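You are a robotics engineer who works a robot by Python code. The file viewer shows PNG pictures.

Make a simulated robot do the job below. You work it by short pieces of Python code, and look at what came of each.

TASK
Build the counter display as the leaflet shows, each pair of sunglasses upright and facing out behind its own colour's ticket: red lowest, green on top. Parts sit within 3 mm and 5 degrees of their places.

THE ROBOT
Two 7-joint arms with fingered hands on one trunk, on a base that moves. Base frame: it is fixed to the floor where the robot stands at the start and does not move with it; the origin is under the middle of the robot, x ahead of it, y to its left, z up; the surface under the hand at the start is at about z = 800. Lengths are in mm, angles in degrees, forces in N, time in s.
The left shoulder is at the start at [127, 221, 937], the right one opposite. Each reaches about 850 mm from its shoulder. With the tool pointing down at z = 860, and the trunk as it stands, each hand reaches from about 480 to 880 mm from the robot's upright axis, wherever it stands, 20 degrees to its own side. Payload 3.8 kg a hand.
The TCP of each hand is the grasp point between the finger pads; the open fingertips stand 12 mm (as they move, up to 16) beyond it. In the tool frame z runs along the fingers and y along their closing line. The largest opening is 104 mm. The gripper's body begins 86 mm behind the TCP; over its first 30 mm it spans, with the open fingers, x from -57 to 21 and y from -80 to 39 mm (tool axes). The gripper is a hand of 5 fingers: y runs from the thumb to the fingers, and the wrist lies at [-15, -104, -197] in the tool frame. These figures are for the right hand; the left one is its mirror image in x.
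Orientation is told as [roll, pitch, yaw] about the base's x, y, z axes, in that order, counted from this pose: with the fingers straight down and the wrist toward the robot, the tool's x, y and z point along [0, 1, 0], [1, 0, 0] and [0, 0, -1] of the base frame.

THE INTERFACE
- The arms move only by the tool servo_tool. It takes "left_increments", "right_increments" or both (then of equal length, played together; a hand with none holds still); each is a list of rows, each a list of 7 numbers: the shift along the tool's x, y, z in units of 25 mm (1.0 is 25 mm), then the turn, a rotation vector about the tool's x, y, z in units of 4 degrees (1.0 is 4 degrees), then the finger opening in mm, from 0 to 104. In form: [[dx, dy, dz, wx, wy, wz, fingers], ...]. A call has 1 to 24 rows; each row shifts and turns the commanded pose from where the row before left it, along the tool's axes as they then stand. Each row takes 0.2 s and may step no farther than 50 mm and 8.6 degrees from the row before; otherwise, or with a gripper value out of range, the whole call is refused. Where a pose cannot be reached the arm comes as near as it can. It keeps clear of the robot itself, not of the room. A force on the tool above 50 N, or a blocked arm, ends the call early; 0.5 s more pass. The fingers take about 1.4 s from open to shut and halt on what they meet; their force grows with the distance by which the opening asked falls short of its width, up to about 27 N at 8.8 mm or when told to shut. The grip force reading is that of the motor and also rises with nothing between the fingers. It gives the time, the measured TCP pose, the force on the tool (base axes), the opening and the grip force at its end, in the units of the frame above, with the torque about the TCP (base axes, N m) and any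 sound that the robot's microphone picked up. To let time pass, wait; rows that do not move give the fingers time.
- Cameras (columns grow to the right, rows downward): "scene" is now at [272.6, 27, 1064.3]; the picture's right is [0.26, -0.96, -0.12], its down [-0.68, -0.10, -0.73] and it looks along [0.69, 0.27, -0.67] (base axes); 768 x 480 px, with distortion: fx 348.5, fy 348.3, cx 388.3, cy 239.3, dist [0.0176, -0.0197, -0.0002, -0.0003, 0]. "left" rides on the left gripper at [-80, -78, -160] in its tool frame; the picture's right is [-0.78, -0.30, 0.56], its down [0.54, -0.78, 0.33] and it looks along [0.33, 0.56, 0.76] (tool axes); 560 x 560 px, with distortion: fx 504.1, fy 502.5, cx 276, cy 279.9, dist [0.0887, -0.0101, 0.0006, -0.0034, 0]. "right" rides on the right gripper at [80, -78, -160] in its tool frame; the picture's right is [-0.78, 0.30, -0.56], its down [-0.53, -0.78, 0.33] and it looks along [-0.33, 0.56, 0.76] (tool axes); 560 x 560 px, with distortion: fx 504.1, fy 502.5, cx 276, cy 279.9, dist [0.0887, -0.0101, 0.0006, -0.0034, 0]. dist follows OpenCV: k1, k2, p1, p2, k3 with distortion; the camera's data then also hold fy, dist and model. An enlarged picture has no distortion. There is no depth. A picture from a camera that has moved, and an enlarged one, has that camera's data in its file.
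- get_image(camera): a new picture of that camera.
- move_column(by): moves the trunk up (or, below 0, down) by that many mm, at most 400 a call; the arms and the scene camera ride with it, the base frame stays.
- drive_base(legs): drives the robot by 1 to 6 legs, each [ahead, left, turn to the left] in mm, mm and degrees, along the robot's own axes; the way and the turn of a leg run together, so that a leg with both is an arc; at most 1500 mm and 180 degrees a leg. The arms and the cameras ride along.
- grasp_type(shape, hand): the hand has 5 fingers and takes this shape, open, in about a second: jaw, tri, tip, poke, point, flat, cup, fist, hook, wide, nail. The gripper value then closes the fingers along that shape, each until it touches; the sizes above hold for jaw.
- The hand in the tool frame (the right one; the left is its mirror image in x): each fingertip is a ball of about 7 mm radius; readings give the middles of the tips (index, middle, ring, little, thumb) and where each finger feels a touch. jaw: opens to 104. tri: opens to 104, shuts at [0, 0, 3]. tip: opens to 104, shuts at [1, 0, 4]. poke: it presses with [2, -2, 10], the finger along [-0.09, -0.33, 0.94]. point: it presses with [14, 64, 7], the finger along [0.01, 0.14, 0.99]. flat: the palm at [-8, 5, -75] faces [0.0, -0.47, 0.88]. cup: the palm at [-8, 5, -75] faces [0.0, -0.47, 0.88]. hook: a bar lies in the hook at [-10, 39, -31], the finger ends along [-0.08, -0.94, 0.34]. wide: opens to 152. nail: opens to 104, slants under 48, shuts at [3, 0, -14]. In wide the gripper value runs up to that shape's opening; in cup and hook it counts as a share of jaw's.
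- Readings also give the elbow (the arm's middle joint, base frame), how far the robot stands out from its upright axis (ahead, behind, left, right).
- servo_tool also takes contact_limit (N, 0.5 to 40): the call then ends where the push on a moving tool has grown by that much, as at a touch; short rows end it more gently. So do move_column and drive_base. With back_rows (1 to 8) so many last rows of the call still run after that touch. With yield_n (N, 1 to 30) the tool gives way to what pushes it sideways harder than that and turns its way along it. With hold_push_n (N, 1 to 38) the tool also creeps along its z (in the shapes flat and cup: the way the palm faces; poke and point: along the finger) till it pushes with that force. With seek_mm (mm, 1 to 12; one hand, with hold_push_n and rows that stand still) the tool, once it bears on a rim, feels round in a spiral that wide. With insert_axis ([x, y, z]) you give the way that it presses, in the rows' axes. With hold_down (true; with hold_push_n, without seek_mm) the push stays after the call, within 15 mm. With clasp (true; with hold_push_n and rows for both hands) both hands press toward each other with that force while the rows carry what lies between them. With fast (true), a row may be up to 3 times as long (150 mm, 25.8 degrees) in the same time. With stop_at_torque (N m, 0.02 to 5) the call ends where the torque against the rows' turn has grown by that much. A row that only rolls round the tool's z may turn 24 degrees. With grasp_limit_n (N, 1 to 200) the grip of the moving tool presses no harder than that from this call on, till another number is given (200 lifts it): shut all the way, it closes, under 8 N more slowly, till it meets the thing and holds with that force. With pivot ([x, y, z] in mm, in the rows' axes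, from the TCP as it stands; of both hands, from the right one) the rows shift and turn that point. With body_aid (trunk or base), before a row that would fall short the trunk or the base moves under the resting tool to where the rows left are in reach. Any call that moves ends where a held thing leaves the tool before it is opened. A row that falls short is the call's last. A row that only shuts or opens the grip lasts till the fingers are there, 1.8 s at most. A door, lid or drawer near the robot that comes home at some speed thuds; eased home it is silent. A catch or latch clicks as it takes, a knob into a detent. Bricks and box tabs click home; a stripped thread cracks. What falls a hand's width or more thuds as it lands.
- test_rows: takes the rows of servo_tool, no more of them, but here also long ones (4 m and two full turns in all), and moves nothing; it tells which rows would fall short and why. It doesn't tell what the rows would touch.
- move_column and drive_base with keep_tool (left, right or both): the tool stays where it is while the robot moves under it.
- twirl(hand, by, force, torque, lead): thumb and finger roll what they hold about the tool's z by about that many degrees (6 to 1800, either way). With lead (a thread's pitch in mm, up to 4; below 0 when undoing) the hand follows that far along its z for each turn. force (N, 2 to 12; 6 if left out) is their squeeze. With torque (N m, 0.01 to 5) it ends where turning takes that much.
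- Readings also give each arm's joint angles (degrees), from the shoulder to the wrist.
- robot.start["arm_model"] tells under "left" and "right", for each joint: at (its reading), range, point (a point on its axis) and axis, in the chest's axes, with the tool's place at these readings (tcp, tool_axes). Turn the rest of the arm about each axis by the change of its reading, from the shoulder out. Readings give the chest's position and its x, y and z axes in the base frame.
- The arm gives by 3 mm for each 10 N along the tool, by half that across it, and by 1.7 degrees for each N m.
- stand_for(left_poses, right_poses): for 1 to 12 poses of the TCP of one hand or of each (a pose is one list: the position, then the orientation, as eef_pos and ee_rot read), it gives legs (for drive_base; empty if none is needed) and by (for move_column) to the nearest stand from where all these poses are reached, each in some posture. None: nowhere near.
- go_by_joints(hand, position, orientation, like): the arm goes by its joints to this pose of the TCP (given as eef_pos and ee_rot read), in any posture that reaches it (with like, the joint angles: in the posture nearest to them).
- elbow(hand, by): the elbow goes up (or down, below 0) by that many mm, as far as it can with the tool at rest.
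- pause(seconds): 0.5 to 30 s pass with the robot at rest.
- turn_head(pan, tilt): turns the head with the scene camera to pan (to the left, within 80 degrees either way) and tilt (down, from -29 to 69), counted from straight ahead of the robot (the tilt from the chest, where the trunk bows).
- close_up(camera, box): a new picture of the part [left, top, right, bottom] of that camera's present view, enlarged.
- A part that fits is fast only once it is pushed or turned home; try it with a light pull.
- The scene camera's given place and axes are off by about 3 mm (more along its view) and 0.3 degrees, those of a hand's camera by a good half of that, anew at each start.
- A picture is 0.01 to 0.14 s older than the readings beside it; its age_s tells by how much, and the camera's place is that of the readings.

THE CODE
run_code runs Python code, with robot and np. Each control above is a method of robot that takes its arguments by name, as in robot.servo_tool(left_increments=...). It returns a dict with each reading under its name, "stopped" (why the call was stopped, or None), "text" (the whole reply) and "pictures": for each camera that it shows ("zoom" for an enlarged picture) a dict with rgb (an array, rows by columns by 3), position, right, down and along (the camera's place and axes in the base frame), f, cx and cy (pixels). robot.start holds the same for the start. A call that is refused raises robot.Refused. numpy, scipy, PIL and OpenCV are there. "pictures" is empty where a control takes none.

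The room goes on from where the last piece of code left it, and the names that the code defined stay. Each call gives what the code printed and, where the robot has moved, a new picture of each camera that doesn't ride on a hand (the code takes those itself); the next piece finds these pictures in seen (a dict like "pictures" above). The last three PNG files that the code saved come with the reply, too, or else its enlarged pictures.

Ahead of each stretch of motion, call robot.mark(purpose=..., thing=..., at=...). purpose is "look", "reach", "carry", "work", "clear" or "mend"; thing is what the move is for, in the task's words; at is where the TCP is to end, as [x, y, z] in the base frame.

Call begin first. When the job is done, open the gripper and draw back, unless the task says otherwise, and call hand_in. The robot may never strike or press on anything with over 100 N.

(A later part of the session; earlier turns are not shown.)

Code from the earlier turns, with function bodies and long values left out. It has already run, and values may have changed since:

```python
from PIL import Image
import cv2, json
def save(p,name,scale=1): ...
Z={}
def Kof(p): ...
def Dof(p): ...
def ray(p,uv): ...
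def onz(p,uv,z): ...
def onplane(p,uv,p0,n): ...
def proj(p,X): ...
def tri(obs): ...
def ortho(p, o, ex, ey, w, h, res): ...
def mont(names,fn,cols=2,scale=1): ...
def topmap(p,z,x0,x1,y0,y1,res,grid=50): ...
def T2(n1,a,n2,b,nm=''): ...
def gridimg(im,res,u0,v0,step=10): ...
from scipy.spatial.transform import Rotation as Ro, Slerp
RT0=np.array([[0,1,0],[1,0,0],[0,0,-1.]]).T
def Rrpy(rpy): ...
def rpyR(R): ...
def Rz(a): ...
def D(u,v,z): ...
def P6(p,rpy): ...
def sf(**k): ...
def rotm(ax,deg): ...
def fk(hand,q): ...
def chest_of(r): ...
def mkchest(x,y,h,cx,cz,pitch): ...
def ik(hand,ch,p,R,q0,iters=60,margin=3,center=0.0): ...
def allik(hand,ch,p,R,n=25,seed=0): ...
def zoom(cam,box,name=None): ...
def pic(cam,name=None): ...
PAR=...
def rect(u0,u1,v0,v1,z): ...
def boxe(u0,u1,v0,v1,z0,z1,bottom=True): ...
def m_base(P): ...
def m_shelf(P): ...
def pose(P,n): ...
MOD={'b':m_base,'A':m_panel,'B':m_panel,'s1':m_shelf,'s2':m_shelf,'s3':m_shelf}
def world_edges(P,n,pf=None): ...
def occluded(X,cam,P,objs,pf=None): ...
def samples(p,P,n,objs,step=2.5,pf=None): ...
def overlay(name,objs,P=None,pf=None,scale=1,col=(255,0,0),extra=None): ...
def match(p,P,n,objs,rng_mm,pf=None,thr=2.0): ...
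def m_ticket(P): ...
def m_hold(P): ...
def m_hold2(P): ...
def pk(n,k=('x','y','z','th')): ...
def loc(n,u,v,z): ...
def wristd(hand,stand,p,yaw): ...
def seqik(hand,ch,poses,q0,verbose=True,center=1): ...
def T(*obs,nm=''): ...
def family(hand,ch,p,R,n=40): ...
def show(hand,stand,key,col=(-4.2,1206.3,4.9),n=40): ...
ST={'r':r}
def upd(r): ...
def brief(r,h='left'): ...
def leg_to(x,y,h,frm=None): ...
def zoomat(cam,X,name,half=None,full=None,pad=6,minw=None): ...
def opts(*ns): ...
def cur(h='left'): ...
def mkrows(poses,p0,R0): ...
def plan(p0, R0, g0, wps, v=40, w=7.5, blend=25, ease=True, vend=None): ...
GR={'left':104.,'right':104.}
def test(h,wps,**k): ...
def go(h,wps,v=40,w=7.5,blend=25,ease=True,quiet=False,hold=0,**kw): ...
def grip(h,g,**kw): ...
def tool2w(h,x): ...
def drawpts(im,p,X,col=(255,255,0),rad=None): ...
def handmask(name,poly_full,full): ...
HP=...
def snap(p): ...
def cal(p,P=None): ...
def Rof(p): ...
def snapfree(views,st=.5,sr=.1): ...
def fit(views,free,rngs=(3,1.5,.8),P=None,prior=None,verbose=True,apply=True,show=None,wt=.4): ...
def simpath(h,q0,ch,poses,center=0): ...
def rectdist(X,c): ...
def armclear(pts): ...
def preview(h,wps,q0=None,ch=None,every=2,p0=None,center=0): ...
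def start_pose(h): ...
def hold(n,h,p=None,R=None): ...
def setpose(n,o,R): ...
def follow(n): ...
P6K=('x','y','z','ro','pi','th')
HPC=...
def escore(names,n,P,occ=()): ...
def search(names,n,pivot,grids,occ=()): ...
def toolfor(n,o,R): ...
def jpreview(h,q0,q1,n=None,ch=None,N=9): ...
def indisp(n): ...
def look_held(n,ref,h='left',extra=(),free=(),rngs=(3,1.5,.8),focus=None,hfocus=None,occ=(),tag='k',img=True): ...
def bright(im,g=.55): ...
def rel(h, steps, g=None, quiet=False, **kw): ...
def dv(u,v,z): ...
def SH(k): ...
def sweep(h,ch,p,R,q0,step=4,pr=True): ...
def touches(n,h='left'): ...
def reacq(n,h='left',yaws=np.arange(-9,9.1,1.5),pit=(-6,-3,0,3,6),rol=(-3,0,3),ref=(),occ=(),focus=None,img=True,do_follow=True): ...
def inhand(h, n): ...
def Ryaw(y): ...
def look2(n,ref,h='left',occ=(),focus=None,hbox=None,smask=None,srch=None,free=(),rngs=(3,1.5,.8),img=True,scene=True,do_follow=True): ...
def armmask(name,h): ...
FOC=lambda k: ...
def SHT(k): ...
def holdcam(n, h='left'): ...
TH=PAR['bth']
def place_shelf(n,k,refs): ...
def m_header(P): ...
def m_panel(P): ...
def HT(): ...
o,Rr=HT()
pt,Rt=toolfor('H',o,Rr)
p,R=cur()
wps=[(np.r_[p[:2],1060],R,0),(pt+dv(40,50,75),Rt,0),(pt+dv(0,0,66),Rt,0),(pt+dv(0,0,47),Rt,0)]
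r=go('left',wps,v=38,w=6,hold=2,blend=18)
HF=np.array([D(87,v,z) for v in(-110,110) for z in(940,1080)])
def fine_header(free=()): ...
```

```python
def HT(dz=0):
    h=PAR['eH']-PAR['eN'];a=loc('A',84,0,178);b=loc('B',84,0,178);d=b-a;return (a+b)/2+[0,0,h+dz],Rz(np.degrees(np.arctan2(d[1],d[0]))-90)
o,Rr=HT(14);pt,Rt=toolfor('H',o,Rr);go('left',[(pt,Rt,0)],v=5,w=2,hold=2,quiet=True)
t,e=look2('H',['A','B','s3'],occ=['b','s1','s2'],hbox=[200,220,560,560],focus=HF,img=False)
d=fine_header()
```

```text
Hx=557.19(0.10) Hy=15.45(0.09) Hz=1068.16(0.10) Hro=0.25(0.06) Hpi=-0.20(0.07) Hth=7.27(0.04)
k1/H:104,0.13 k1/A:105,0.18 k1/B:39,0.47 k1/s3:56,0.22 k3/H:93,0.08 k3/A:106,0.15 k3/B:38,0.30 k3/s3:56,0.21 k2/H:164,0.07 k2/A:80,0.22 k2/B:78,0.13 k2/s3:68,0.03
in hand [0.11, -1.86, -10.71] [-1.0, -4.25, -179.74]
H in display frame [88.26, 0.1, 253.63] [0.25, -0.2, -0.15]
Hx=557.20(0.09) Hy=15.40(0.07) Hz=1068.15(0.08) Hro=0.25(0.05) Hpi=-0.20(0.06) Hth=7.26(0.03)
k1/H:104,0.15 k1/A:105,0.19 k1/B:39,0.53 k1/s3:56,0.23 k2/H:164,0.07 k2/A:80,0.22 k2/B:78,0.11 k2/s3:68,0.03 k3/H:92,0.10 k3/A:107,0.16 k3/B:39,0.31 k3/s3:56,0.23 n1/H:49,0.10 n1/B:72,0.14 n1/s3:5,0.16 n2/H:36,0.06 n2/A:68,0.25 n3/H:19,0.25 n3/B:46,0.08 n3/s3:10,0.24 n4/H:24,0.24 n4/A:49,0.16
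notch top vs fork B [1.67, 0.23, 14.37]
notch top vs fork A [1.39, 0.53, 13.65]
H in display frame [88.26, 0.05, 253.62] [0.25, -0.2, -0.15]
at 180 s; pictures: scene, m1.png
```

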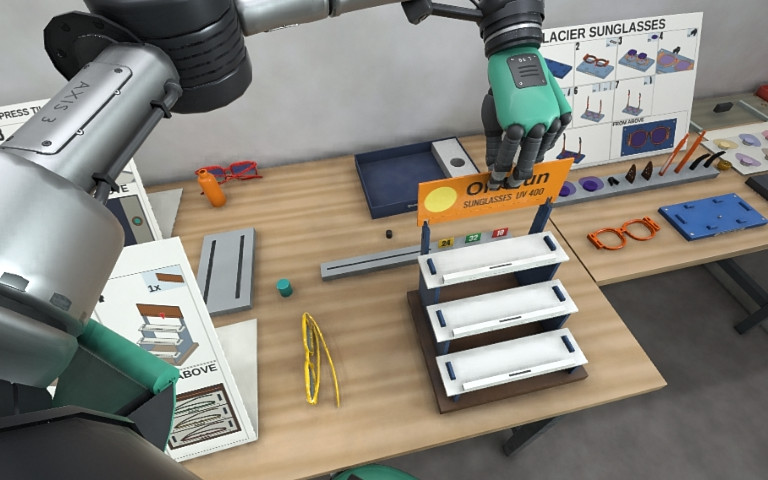

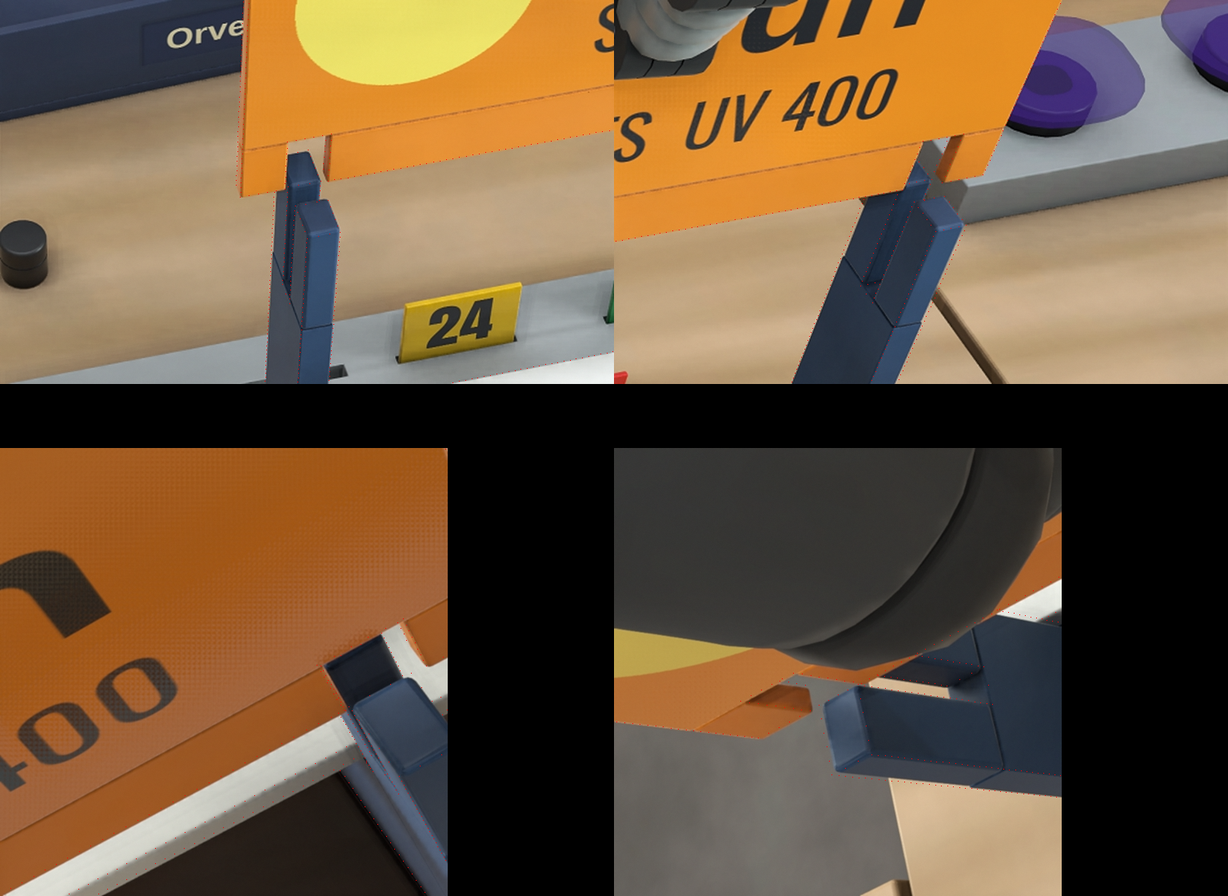

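```python
r=rel('left',[dv(-1.0,-.3,-2),dv(-.4,0,-4),dv(0,0,-4)]+[dv(0,0,-2.5)]*3+[dv(0,0,-3.5)]*4+[dv(0,0,-2.5)]*5,contact_limit=3)
t,e=look2('H',['A','B','s3'],occ=['b','s1','s2'],hbox=[200,220,560,560],focus=HF,img=False,rngs=(4,2,1))
d=fine_header()
```

```text
stop: stopped in row 11 (left hand): the force on the tool changed by as much as was asked; the commanded pose now lies on the row's line, as far along as the tool got | pos [555.4, 13.4, 1030.3] [-1.2, -4.3, -172.9] F [-0.2, 0.9, 0.3] T [-0.03, -0.02, 0.0] gap 0.0 grip 8.8 
   q [101.9, 24.5, -100.0, 66.9, 138.9, -95.6, -100.5] elbow [541.5, 311.2, 1233.8] base [118.1, 191.5, -29.9] chest [110.4, 193.9, 1208.8]
   >> left_touch: [[-8.2, -0.3, 3.8], [8.7, -0.2, 2.5], -, -, [-0.4, -2.7, 2.9]]
   >> left joints allow a turn about the tool's z of: [70.0, -280.0]
   >> stops so far: 2
   >> stopped in row 11 (left hand): the force on the tool changed by as much as was asked; the commanded pose now lies on the row's line, as far along as the tool got
   moved [ -2.8  -1.9 -27.2]
Hx=555.40(0.11) Hy=13.98(0.11) Hz=1040.08(0.12) Hro=0.36(0.08) Hpi=-0.73(0.08) Hth=7.27(0.05)
k1/H:88,0.11 k1/A:83,0.14 k1/B:25,0.26 k1/s3:71,0.07 k3/H:75,0.10 k3/A:71,0.12 k3/B:27,0.17 k3/s3:72,0.10 k2/H:140,0.07 k2/A:57,0.21 k2/B:52,0.21 k2/s3:69,0.03
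in hand [-0.02, -1.31, -9.94] [-0.93, -4.8, -179.8]
H in display frame [86.3, -1.13, 225.55] [0.36, -0.73, -0.15]
Hx=555.46(0.08) Hy=13.89(0.07) Hz=1040.05(0.08) Hro=0.34(0.06) Hpi=-0.68(0.06) Hth=7.28(0.03)
k1/H:88,0.07 k1/A:83,0.15 k1/B:25,0.26 k1/s3:70,0.06 k2/H:139,0.05 k2/A:57,0.22 k2/B:52,0.20 k2/s3:69,0.05 k3/H:75,0.08 k3/A:71,0.11 k3/B:27,0.15 k3/s3:72,0.11 n1/H:51,0.16 n1/B:46,0.14 n1/s3:4,0.22 n2/H:40,0.08 n2/A:45,0.25 n3/H:13,0.10 n3/B:28,0.07 n3/s3:2,0.20 n4/H:13,0.06 n4/A:25,0.19
notch top vs fork B [0.24, -0.95, -13.58]
notch top vs fork A [0.03, -0.65, -14.58]
H in display frame [86.34, -1.23, 225.52] [0.34, -0.68, -0.14]
at 183 s; pictures: scene, m1.png
```

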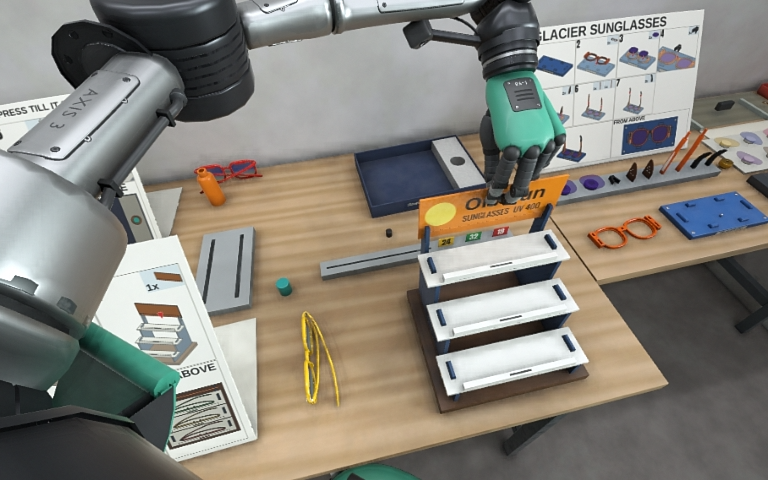

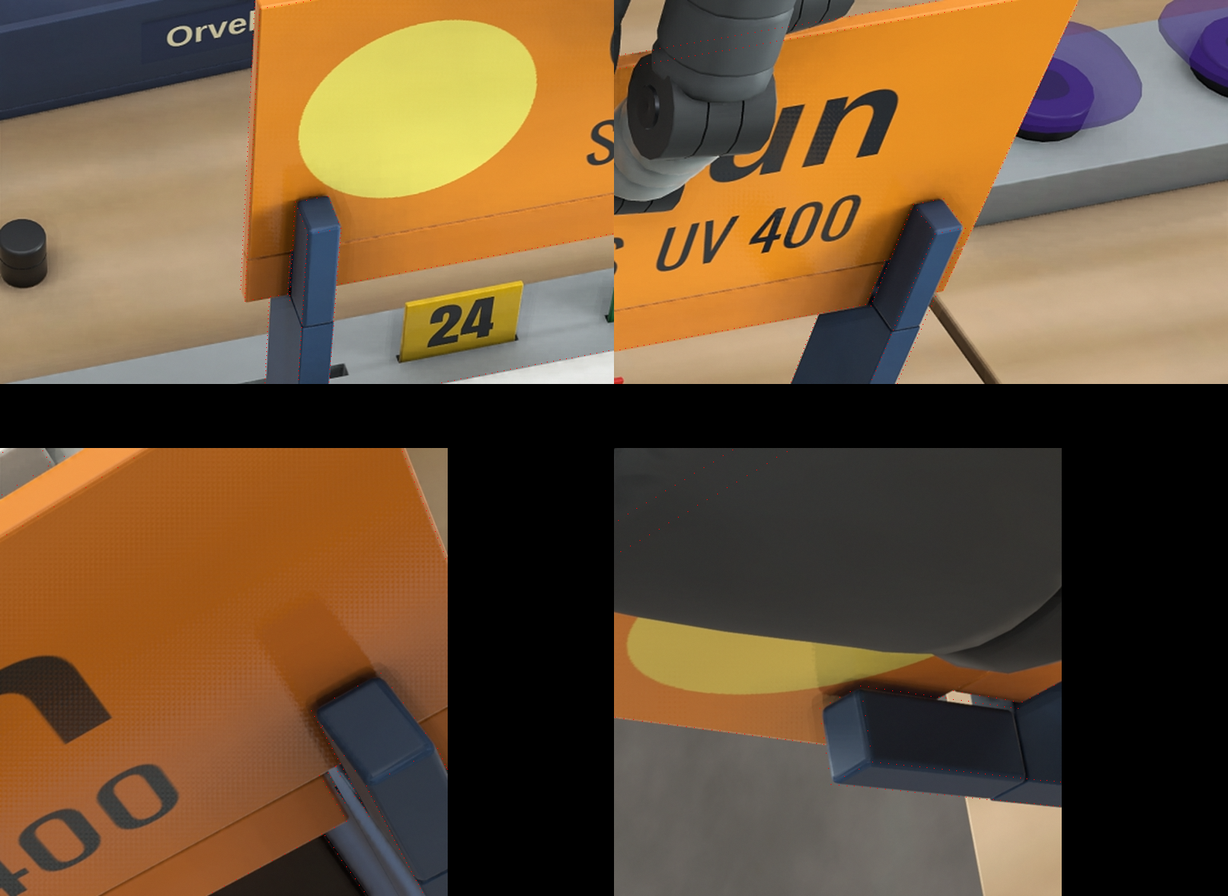

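```python
robot.mark(purpose='work',thing='header, press home',at=[float(x) for x in cur()[0]-[0,0,12]])
r=rel('left',[dv(0,1.2,.6),dv(0,0,-1)]+[dv(0,0,-2)]*8,contact_limit=4)
t,e=look2('H',['A','B','s3'],occ=['b','s1','s2'],hbox=[200,220,560,560],focus=HF,img=False,rngs=(4,2,1))
d=fine_header()
```

```text
stop: stopped in row 10 (left hand): the force on the tool changed by as much as was asked; the commanded pose now lies on the row's line, as far along as the tool got | pos [553.4, 14.3, 1017.8] [-1.1, -4.3, -172.9] F [1.3, 1.0, 2.6] T [-0.01, -0.01, 0.01] gap 0.0 grip 9.7 
   q [100.5, 24.8, -99.8, 67.2, 137.9, -94.8, -101.0] elbow [543.9, 312.9, 1229.3] base [118.1, 191.5, -29.9] chest [110.0, 194.1, 1208.8]
   >> left_touch: [[-8.9, 0.4, 3.3], [8.7, 0.3, 3.6], -, -, [-0.3, -3.6, 3.0]]
   >> left joints allow a turn about the tool's z of: [70.0, -280.0]
   >> stops so far: 2
   >> stopped in row 10 (left hand): the force on the tool changed by as much as was asked; the commanded pose now lies on the row's line, as far along as the tool got
   moved [ -1.9   1.2 -12.5]
Hx=554.56(0.11) Hy=14.80(0.11) Hz=1028.96(0.12) Hro=0.21(0.08) Hpi=-1.93(0.08) Hth=7.39(0.05)
k1/H:85,0.11 k1/A:80,0.11 k1/B:25,0.21 k1/s3:69,0.07 k3/H:76,0.09 k3/A:63,0.09 k3/B:27,0.19 k3/s3:64,0.10 k2/H:135,0.06 k2/A:55,0.24 k2/B:52,0.25 k2/s3:68,0.05
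in hand [-0.29, -0.84, -10.5] [-1.04, -6.05, -179.73]
H in display frame [85.57, -0.21, 214.43] [0.21, -1.93, -0.03]
Hx=554.58(0.08) Hy=14.78(0.07) Hz=1028.91(0.08) Hro=0.18(0.05) Hpi=-1.90(0.06) Hth=7.38(0.03)
k1/H:85,0.08 k1/A:80,0.12 k1/B:25,0.22 k1/s3:69,0.07 k2/H:135,0.08 k2/A:55,0.20 k2/B:52,0.23 k2/s3:67,0.04 k3/H:76,0.07 k3/A:63,0.09 k3/B:27,0.17 k3/s3:64,0.10 n1/H:69,0.10 n1/B:46,0.12 n1/s3:5,0.19 n2/H:43,0.08 n2/A:43,0.14 n3/H:13,0.18 n3/B:26,0.04 n3/s3:2,0.26 n4/H:8,0.06 n4/A:21,0.16
notch top vs fork B [0.63, -0.13, -24.94]
notch top vs fork A [0.75, 0.17, -25.45]
H in display frame [85.59, -0.24, 214.37] [0.18, -1.9, -0.03]
at 185 s; pictures: scene, m1.png
```

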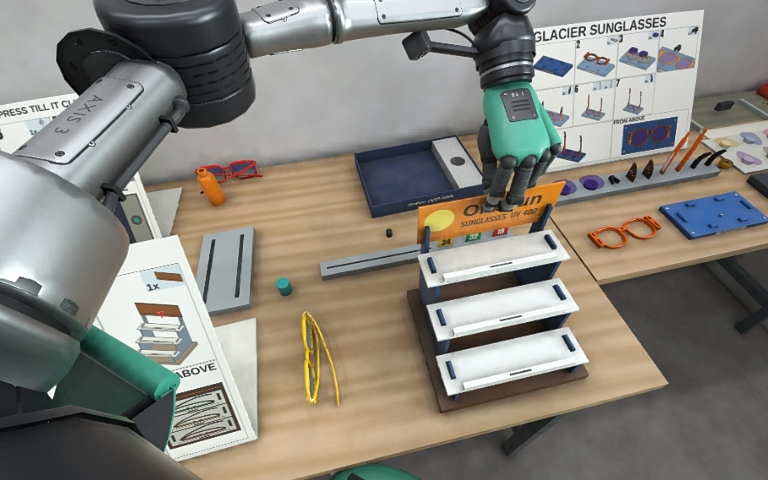

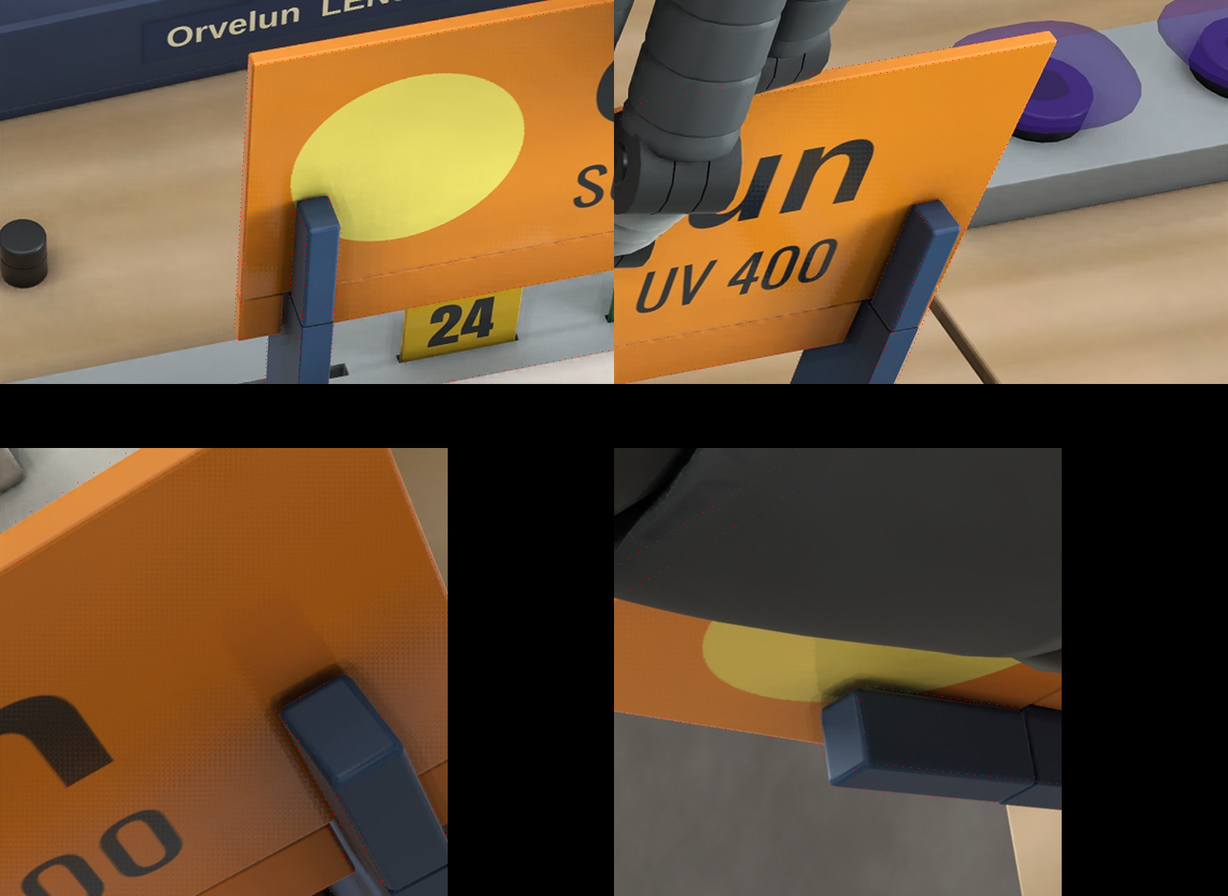

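```python
r=rel('left',[dv(1.5,0,-.5),dv(0,0,0)],quiet=True)
p,R=cur();robot.mark(purpose='clear',thing='header',at=[float(x) for x in p+[0,0,60]])
r=grip('left',18)
RK=Rrpy((0,-4,TH-180))
for T_ in[(130,20,-37),(130,0,-40)]:
    print(T_);chT=mkchest(*T_,-4.2,1209,4.9);q=[95,35,-105,70,135,-90,-100]
    for nm,pp in[('red',loc('tr',0,0,0)+[0,0,60]),('red',loc('tr',0,0,-3)),('over',D(87,0,1085)),('low',loc('s2',4,0,26)),('yel',loc('ty',0,0,-3)),('top',loc('s3',4,0,26))]:
        o=simpath('left',q,chT,[(pp,RK)]*1);q,e,pts=ik('left',chT,pp,RK,o[-1][0]);print('  ',nm,np.round(q),round(e),np.round(pts[3]),armclear(pts))
```

```text
stop: None | pos [555.1, 14.8, 1017.0] [-1.2, -4.3, -172.9] F [-1.0, -0.4, 0.8] T [0.02, 0.01, 0.0] gap 16.5 grip 0.0 
   q [100.4, 24.8, -99.7, 67.0, 137.8, -95.0, -101.2] elbow [543.1, 312.1, 1229.8] base [118.1, 191.6, -29.9] chest [110.1, 194.1, 1208.8]
   >> left joints allow a turn about the tool's z of: [70.0, -280.0]
   >> stops so far: 2
   tips [[-8.8, 16.1, 4.6], [9.0, 15.7, 3.8], [25.4, -5.3, -56.2], [35.9, -8.3, -61.7], [-0.1, -17.2, 2.6]]
(130, 20, -37)
   red [  91.   43. -105.   62.  132.  -93. -121.] 0 [ 584.  176. 1181.] [235. 247. 328. 247.]
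   red [  84.   38. -106.   54.  131.  -90. -127.] 0 [ 579.  156. 1151.] [238. 250. 329. 250.]
   over [ 113.   71. -100.  106.  139. -101.  -94.] 0 [ 546.  317. 1239.] [187. 190. 264. 190.]
   low [  92.   66. -116.  131.  114.  -60.  -86.] 0 [ 559.  295. 1187.] [158. 159. 206. 159.]
   yel [  89.   58. -113.   75.  129.  -86. -130.] 0 [ 571.  257. 1175.] [177. 178. 243. 178.]
   top [ 105.   73. -109.  119.  130.  -83.  -96.] 0 [ 543.  325. 1216.] [164. 165. 219. 165.]
(130, 0, -40)
   red [  92.   52. -106.   70.  131.  -92. -121.] 0 [ 590.  179. 1186.] [242. 249. 330. 249.]
   red [  85.   48. -107.   63.  131.  -88. -126.] 0 [ 589.  160. 1160.] [245. 253. 331. 253.]
   over [ 114.   80.  -99.  110.  138. -103.  -94.] 0 [ 540.  312. 1228.] [179. 179. 258. 179.]
   low [  93.   76. -118.  136.  111.  -61.  -87.] 0 [ 551.  295. 1188.] [157. 157. 204. 157.]
   yel [  90.   66. -115.   80.  129.  -85. -131.] 0 [ 572.  253. 1182.] [185. 186. 246. 186.]
   top [ 107.   83. -110.  124.  128.  -85.  -96.] 0 [ 533.  324. 1209.] [157. 157. 213. 157.]
at 187 s; pictures: scene
```

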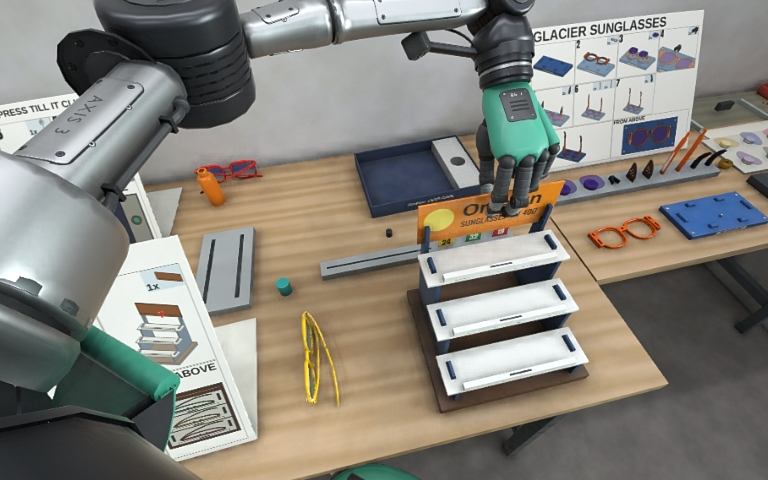

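```python
zoom('scene',[240,305,400,410],'y5');zoom('scene',[180,140,290,210],'r5')
for n in('ty','tg','tr'): PAR.update({n+'ro':0.,n+'pi':0.,n+'th':7.4,n+'z':835.})
PAR.update(tyx=649.3,tyy=40.3,tgx=656.4,tgy=-14.2,trx=663.5,iH=28.,iT=2.,**{'try':-68.7})
vs=[(k,['ty','tg','tr'],['q']) for k in('a3','d3','br1','e6')];SP=snapfree(vs)
fit(vs,sum([pk(n,('x','y','z','th','pi')) for n in('ty','tg','tr')],[])+['iT','iL'],rngs=(2,1,.5))
for n in('ty','tg','tr'): indisp(n)
mont([overlay('a3',['ty','tg','tr','q']),overlay('e6',['ty','tg','tr','q'])],'m1.png')
p,R=cur()
r=go('left',[(p+[0,0,62],R,20),(np.array([658,169,1075]),Rrpy((0,-4,-165.6)),20)],v=40,blend=15)
gT=loc('tr',0,0,-3.5);robot.mark(purpose='reach',thing='red ticket',at=[float(x) for x in gT])
r=upd(robot.drive_base(legs=[leg_to(130,20,-37)]));brief(r);stand=r['robot x, y, heading']
```

```text
tyx=648.78(0.17) tyy=40.06(0.06) tyz=835.56(0.18) tyth=7.80(0.44) typi=1.11(1.66) tgx=655.92(0.17) tgy=-14.47(0.08) tgz=835.59(0.17) tgth=7.35(0.40) tgpi=2.20(1.43) trx=663.12(0.18) try=-69.16(0.10) trz=835.52(0.17) trth=7.38(0.37) trpi=1.39(1.04) iT=1.43(0.08) iL=29.67(0.06)
a3/ty:46,0.05 a3/tg:49,0.13 a3/tr:49,0.12 d3/ty:46,0.22 d3/tg:49,0.12 d3/tr:49,0.11 br1/ty:46,0.11 br1/tg:49,0.08 br1/tr:43,0.12 e6/ty:46,0.08 e6/tg:49,0.08 e6/tr:49,0.09
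ty in display frame [182.25, 12.68, 21.02] [0.0, 1.11, 0.38]
tg in display frame [182.3, -42.32, 21.05] [-0.0, 2.2, -0.06]
tr in display frame [182.38, -97.48, 20.99] [-0.0, 1.39, -0.04]
stop: None | pos [658.3, 169.8, 1074.7] [0.3, -4.5, -166.1] F [-0.6, 1.2, -0.1] T [0.0, 0.03, -0.01] gap 18.3 grip 0.1 
   q [105.9, 44.8, -98.5, 64.7, 136.3, -109.3, -108.9] elbow [543.5, 410.9, 1242.3] base [118.1, 191.5, -29.9] chest [110.5, 194.6, 1209.2]
   >> left joints allow a turn about the tool's z of: [60.0, -280.0]
   >> stops so far: 2
   off [ 0.3  0.8 -0.3]
stop: None | pos [663.9, -61.8, 1075.1] [0.4, -4.4, -173.1] F [-0.1, 0.3, -0.9] T [-0.06, -0.03, 0.02] gap 18.3 grip 0.1 
   q [105.9, 44.8, -98.5, 64.7, 136.2, -109.3, -108.9] elbow [580.4, 192.2, 1243.0] base [131.1, 20.3, -36.9] chest [124.4, 29.6, 1207.4]
   >> stops so far: 2
at 191 s; pictures: scene, m1.png
```

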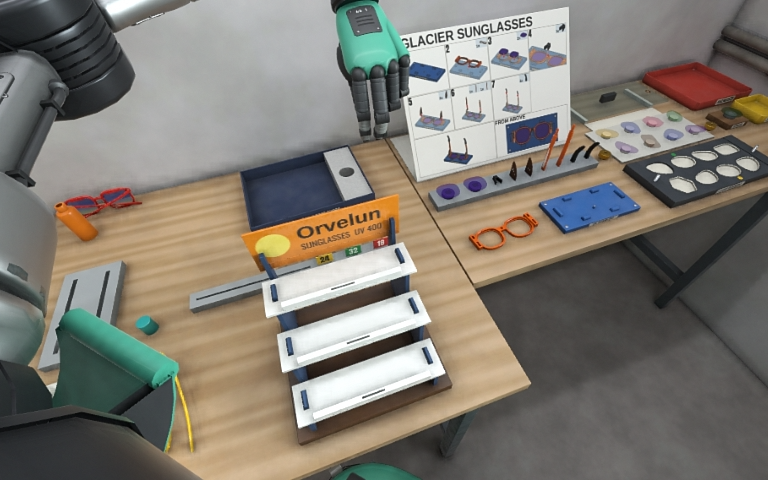

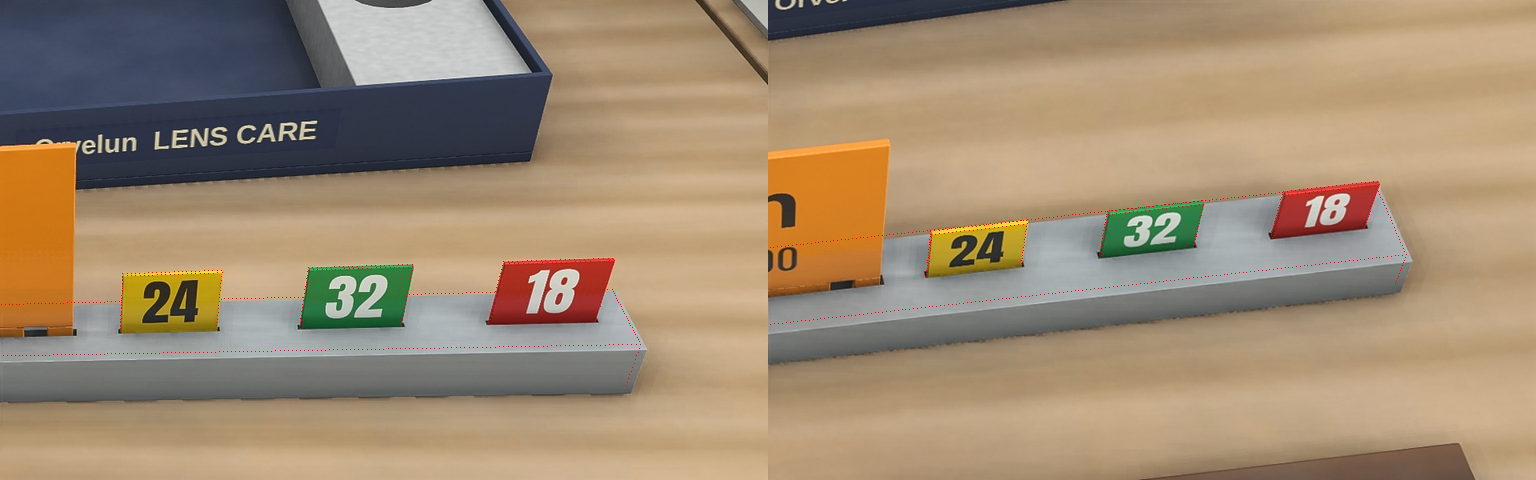

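```python
PAR.update(iT=1.5,iL=29.8,qx=646.,qD=30.)
for n in('ty','tg','tr'): PAR[n+'pi']=0.;PAR[n+'th']=7.4
RK=Rrpy((0,-4.5,TH-180));gT=loc('tr',0,0,-3.5)
r=go('left',[(gT+[0,0,22],RK,16)],v=40,hold=1)
def look_ticket_pick(n):
    F=pic('left','k1');handmask('k1',HP,F);zoom('left',[220,290,440,510],'k3');handmask('k3',HP,F)
    S=pic('scene');zoomat('scene',opts('ty','tg','tr'),'k2',full=S);zoomat('scene',opts('b','H'),'k4',full=S)
    left=[k for k in('ty','tg','tr') if k not in DONE]
    vs=[('k1',left+['b','A','B'],['q','H','s3','s2','s1']),('k3',[n],['q']),('k4',['b','A','B','s1','s2','s3'],['H'])];SP=snapfree(vs,.8,.15)
    fit(vs,list(SP),prior=SP,rngs=(2,1,.6));inhand('left',n)
    mont([overlay('k1',left+['b','A','B','q']),drawpts(overlay('k3',[n,'q']),Z['k3'],tool2w('left',ST['r']['left_fingertips'])[[0,1,4]],rad=5),overlay('k4',['b','A','B','s1','s2','s3','H'])],'m1.png',cols=3,scale=.8)
DONE=[]
look_ticket_pick('tr')
```

```text
stop: None | pos [664.6, -73.1, 853.1] [0.0, -4.5, -172.7] F [-0.5, -0.1, -0.2] T [-0.02, 0.03, -0.04] gap 16.9 grip 0.0 
   q [83.5, 37.9, -101.5, 54.0, 129.0, -92.8, -124.9] elbow [576.8, 157.2, 1152.7] base [131.1, 20.2, -36.9] chest [122.6, 25.7, 1209.1]
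   >> left joints allow a turn about the tool's z of: [60.0, -90.0]
   >> stops so far: 2
   off [ 1.5 -3.9 -0.9]

k1/ty:1,0.57 k1/tg:45,0.18 k1/tr:35,0.20 k1/b:46,0.38 k1/A:82,0.19 k3/tr:40,0.04 k4/b:118,0.58 k4/A:152,0.25 k4/B:138,0.22 k4/s1:236,0.17 k4/s2:229,0.14 k4/s3:226,0.19
in hand [-3.93, -3.56, 18.19] [-0.04, -4.39, -179.76]
at 193 s; pictures: scene, m1.png
```

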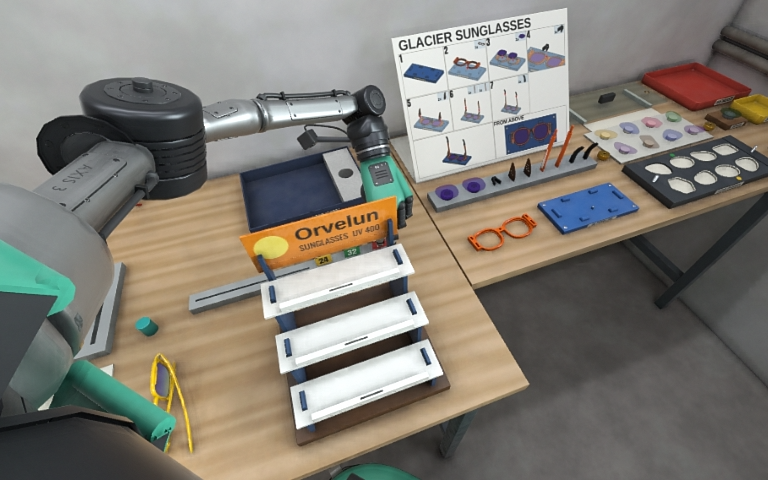

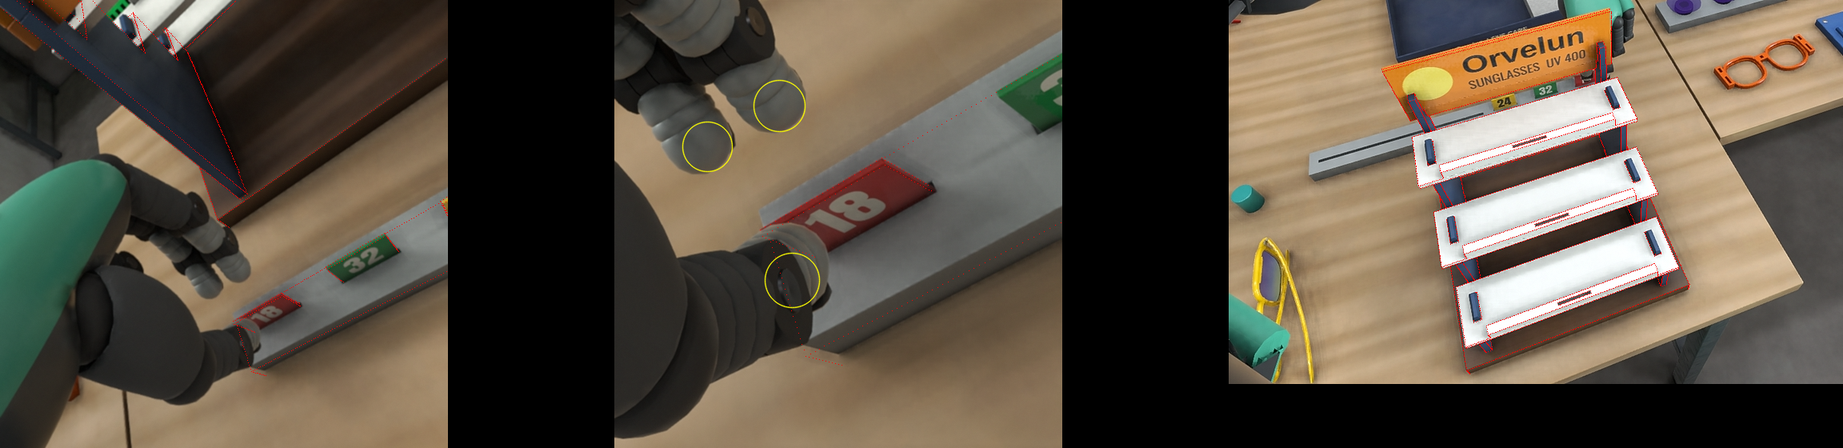

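```python
def incam(h,n):
    q=cal(Z['k1']);o,R=pose(PAR,n);Rc=Rof(q)
    M=np.array([[-0.78,-0.30,0.56],[0.54,-0.78,0.33],[0.33,0.56,0.76]]);u,s,vt=np.linalg.svd(M);M=u@vt
    return M.T@Rc@(o-q['position'])+np.array([-80,-78,-160])
def take_ticket(n,k):
    p,R=cur();d=R@(incam('left',n)-np.array([0,0,-3.3]));print('shift',Rz(-TH)@d)
    xy=np.r_[d[:2],0];z=np.array([0,0,d[2]])
    r=rel('left',[xy*.6+z*.3,xy*.4+z*.35,z*.25,z*.1,z*0],g=[15,14,13,12,12],contact_limit=4,quiet=True);assert not r['stopped']
    r=upd(robot.servo_tool(left_increments=[[0,0,0,0,0,0,0]]*2,grasp_limit_n=7));GR['left']=0;brief(r);print(r['left_fingertips'])
    hold(n,'left')
    robot.mark(purpose='carry',thing={'tr':'red','ty':'yellow','tg':'green'}[n]+' ticket',at=[float(x) for x in loc(('s2','s1','s3')[k],4,0,26)])
    r=rel('left',[dv(0,0,3),dv(0,0,6),dv(0,0,9),dv(0,0,9),dv(0,0,3),dv(0,0,0)],quiet=True);brief(r)
    follow(n);F=pic('left','k1');handmask('k1',HPT,F);zoom('left',[220,290,440,510],'k3');handmask('k3',HPT,F)
    Image.fromarray(overlay('k3',[n])).save('m1.png')
HPT=[(0,250),(100,190),(150,190),(255,255),(305,320),(305,345),(270,375),(262,385),(305,370),(325,400),(300,440),(250,480),(200,495),(150,485),(110,470),(60,560),(0,560)]
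take_ticket('tr',0)
```

```text
shift [  1.9   3.9 -21.7]
stop: None | pos [664.2, -67.1, 832.2] [0.0, -4.5, -172.7] F [-0.8, 0.7, -0.3] T [0.02, 0.02, -0.01] gap 0.0 grip 7.5 
   q [82.8, 37.1, -104.2, 52.0, 130.5, -91.3, -127.6] elbow [575.0, 155.5, 1147.7] base [131.1, 20.2, -36.9] chest [123.5, 25.6, 1208.5]
   >> left_touch: [[-9.9, 0.4, 3.9], [9.3, -0.2, 2.8], -, -, [-0.3, -1.2, 2.7]]
   >> left joints allow a turn about the tool's z of: [60.0, -90.0]
   >> stops so far: 2
[[-9.3, 5.5, 4.1], [9.1, 6.0, 3.1], [25.4, -6.4, -61.3], [34.6, -8.6, -66.3], [0.0, -7.0, 3.1]]
stop: None | pos [665.1, -66.3, 862.4] [0.0, -4.5, -172.7] F [-0.9, 0.1, 1.2] T [-0.01, 0.01, 0.0] gap 0.0 grip 7.0 
   q [85.5, 39.5, -102.7, 56.1, 129.9, -93.1, -124.4] elbow [580.6, 163.0, 1156.4] base [131.1, 20.2, -36.9] chest [123.6, 25.5, 1208.5]
   >> left_touch: [[-7.8, -1.3, 4.0], [8.7, 0.9, 3.1], -, -, [0.2, -2.4, 2.8]]
   >> left joints allow a turn about the tool's z of: [60.0, -90.0]
   >> stops so far: 2
at 198 s; pictures: scene, m1.png
```

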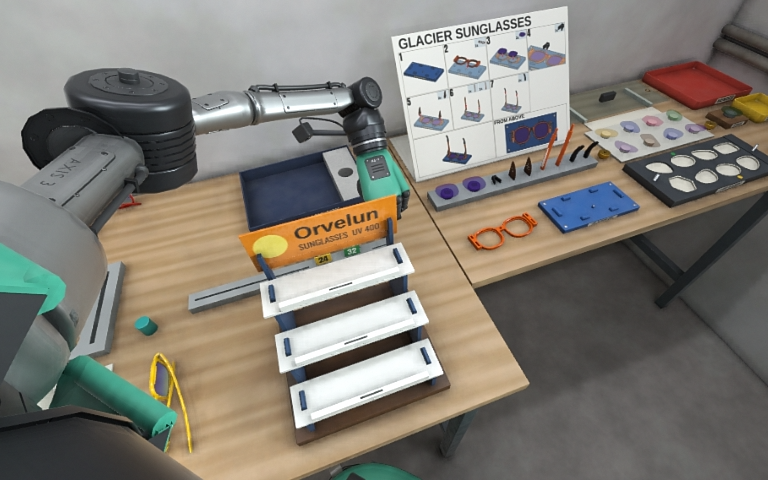

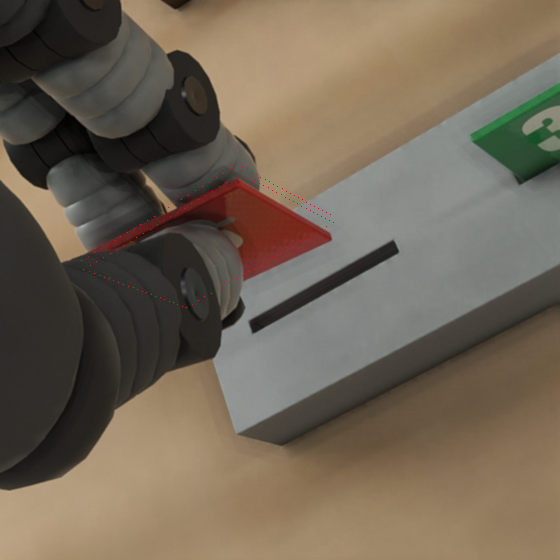

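```python
SHN=('s2','s1','s3')
def carry_ticket(n,k):
    p,R=cur();tgt=loc(SHN[k],4,0,10+8+30-3.3)
    wps=[(np.r_[p[:2],1000]+dv(3,0,0),R,0),(np.r_[p[:2],1085]+dv(-10,0,0),R,0),(D(70,0,1095)*[1,0,1]+[0,(p[1]+tgt[1])/2,0],R,0),(np.r_[tgt[:2],0]+dv(-12,0,max(tgt[2]+110,1070 if k==2 else 1020)),R,0),(tgt+dv(-8,0,35),R,0),(tgt+dv(-2,0,0),R,0)]
    q=preview('left',wps,every=100)
    r=go('left',wps,v=42,hold=2,blend=25)
def look_ticket(n,k,srch=True,free=()):
    sh=SHN[k];follow(n);F=pic('left','k1');handmask('k1',HPT,F);zoom('left',[235,320,435,520],'k3');handmask('k3',HPT,F)
    S=pic('scene');zoomat('scene',[loc(sh,4,0,22)],'k2',full=S,minw=72);zoomat('scene',opts(sh),'k4',full=S);armmask('k4','left')
    for nm in('k2',):
        p=Z[nm];q=cal(p);m=np.zeros(p['rgb'].shape[:2],np.uint8);tp=tool2w('left',ST['r']['left_fingertips'])
        for a,b in((tp[0],tool2w('left',(-8,33,-38))),(tp[1],tool2w('left',(9,33,-38)))):
            for t in np.linspace(0,1,10):
                x=a+(b-a)*t;u,v=proj(q,x);cv2.circle(m,(int(u),int(v)),int((8.5+4*t)*q['f']/np.linalg.norm(x-q['position'])),1,-1)
        p['mask']=m>0
    others=[s for s in SHN if s!=sh]
    vs=[('k1',[sh]+others,[n,'A','B','b']),('k3',[sh],[n]+others),('k4',[sh],[n]+others),('k2',[sh],[n]+others)];SP=snapfree(vs,.8,.15)
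    fit(vs,list(SP),prior=SP,rngs=(2,1,.6),verbose=False)
    if srch: search(['k2','k3'],n,cur()[0]-[0,0,3.5],[(-4,-2,0,2,4),np.arange(-9,9.1,3),np.arange(-9,9.1,3)],occ=[sh])
    vs=[('k1',[sh]+others,[n,'A','B','b']),('k3',[n,sh],others),('k4',[sh],[n]+others),('k2',[n,sh],others)]
    fit(vs,pk(n,P6K)+list(free)+list(SP),prior=SP,rngs=(2,1,.5));hold(n,'left')
    o,R=pose(PAR,n);os_,Rs=pose(PAR,sh);b=Rs.T@(o-R[:,2]*PAR['iH']-os_)-[4,0,10];e=Ro.from_matrix(Rs.T@R).as_euler('xyz',degrees=True)
    print('lower edge from slot mouth',np.round(b,2).tolist(),'angles',np.round(e,1).tolist())
    mont([overlay('k3',[n,sh]+others),overlay('k2',[n,sh]+others)],'m1.png');return b,e
PAR['iH']=30.
carry_ticket('tr',0)
b,e=look_ticket('tr',0,free=['iH'])
```

```text
[666. -67. 903.] [  89.   42. -102.   60.  130.  -96. -121.] e0 elb [ 580.  176. 1177.] [233. 244. 326. 244.]
[382.  -7. 894.] [  92.   67. -112.  132.  116.  -63.  -85.] e0 elb [ 554.  302. 1187.] [153. 154. 204. 154.]
stop: None | pos [381.6, -7.9, 895.1] [-0.1, -4.4, -172.7] F [0.2, 0.4, 0.6] T [0.0, -0.04, 0.0] gap 0.4 grip 7.7 
   q [90.9, 66.6, -110.8, 131.7, 115.8, -63.0, -84.8] elbow [553.9, 298.2, 1190.9] base [131.1, 20.2, -36.9] chest [123.1, 25.6, 1209.4]
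   >> left_touch: [[-7.9, -1.0, 2.7], [8.9, 1.0, 3.0], -, -, [-0.3, -1.7, 2.8]]
   >> left joints allow a turn about the tool's z of: [150.0, -40.0]
   >> stops so far: 2
   off [-0.1 -1.1  0.8]
[(np.float32(6.294836), (4, np.float64(-9.0), np.float64(6.0))), (np.float32(6.5248127), (0, np.float64(-9.0), np.float64(-6.0))), (np.float32(6.7878184), (2, np.float64(3.0), np.float64(-9.0)))]
trx=380.71(0.20) try=-9.74(0.33) trz=898.85(0.37) trro=5.35(1.10) trpi=-9.72(0.75) trth=12.09(1.69) iH=28.52(0.66)
k1/s2:77,0.16 k1/s1:32,0.15 k3/tr:32,0.04 k3/s2:40,0.10 k4/s2:169,0.09 k2/tr:7,0.11 k2/s2:25,0.05
lower edge from slot mouth [1.16, 0.24, 11.23] angles [5.4, -9.7, 4.7]
at 202 s; pictures: scene, m1.png
```

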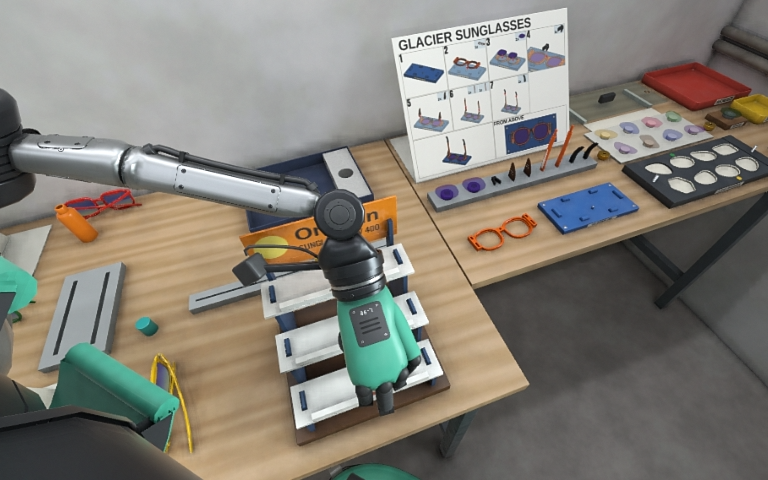

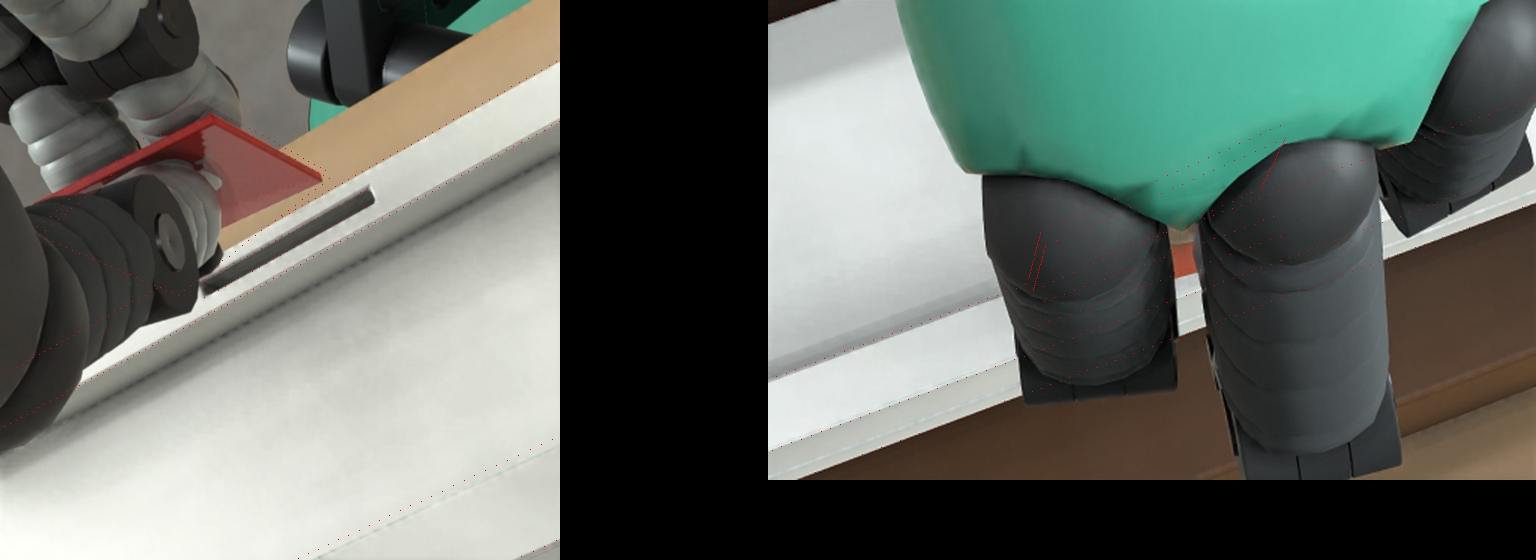

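```python
def setrel(P,n,h,p,R):
    # ticket pose from in-hand parameters
    Q=RT0.T@Rz(180)@Ro.from_euler('xyz',[P['wro'],P['wpi'],P['wth']],degrees=True).as_matrix()
    Rw=R@Q;c=p+R@np.array([P['wx'],P['wy'],3.3]);return c+Rw[:,2]*P['wd'],Rw
def toolcam(P,name='k1'):
    q=cal(Z[name],P);Rc=Rof(q);M=np.array([[-0.78,-0.30,0.56],[0.54,-0.78,0.33],[0.33,0.56,0.76]]);u,s,vt=np.linalg.svd(M);M=u@vt
    R=Rc.T@M;return q['position']-R@np.array([-80,-78,-160.]),R
def pf_ticket(n):
    def pf(P,m):
        if m!=n: return pose(P,m)
        p,R=toolcam(P);return setrel(P,n,'left',p,R)
    return pf
def ticket_fit(n,k,init=None,extra=(),grid=True):
    sh=SHN[k];others=[s for s in SHN if s!=sh];pf=pf_ticket(n)
    if init: PAR.update(init)
    if grid:
        best=[]
        for a in(-4,0,4):
          for b in np.arange(-12,12.1,2):
            for c in np.arange(-10,10.1,2.5):
                PAR.update(wro=a,wpi=b,wth=c);setpose(n,*pf(PAR,n));best.append((escore(['k5'],n,PAR),a,b,c))
        best.sort();PAR.update(wro=best[0][1],wpi=best[0][2],wth=best[0][3])
    vs=[('k1',[sh]+others,[n,'A','B','b'],pf),('k3',[n,sh],others,pf),('k5',[n,sh],others,pf),('k4',[sh],[n]+others,pf)]+[(e,[n,sh],others,pf) for e in extra];SP=snapfree(vs,.8,.15)
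    pr=dict(SP,wx=(0,1),wy=(-.5,.5),wd=(6.6,.8),wro=(0,3),wpi=(0,10),wth=(0,10))
    fit(vs,['wx','wy','wd','wro','wpi','wth']+list(SP),prior=pr,rngs=(1.5,.8,.4))
    setpose(n,*pf(PAR,n));hold(n,'left')
    o,R=pose(PAR,n);os_,Rs=pose(PAR,sh);b=Rs.T@(o-R[:,2]*PAR['iH']-os_)-[4,0,10];e=Ro.from_matrix(Rs.T@R).as_euler('xyz',degrees=True)
    print('lower edge from slot mouth',np.round(b,2).tolist(),'angles',np.round(e,1).tolist());return b,e
PAR['iH']=30.
zoom('left',[280,340,380,440],'k5');handmask('k5',HPT,Z['k1'])
b,e=ticket_fit('tr',0,init=dict(wx=0,wy=-.5,wd=6.6))
zoomat('scene',[loc('s2',4,0,20)],'k6',minw=40)
mont([overlay('k5',['tr','s2'],col=(0,255,0)),overlay('k6',['tr','s2'],col=(0,255,0))],'m1.png')
```

```text
wx=0.02(0.33) wy=-0.75(0.36) wd=6.23(0.57) wro=0.35(1.12) wpi=-10.17(0.62) wth=-11.33(1.50)
k1/s2:76,0.22 k1/s1:33,0.12 k1/s3:1,0.50 k3/tr:26,0.15 k3/s2:39,0.07 k5/tr:24,0.12 k5/s2:30,0.05 k4/s2:169,0.09
lower edge from slot mouth [-2.61, -1.23, 7.3] angles [-0.2, -6.0, -11.3]
at 202 s; pictures: m1.png
```

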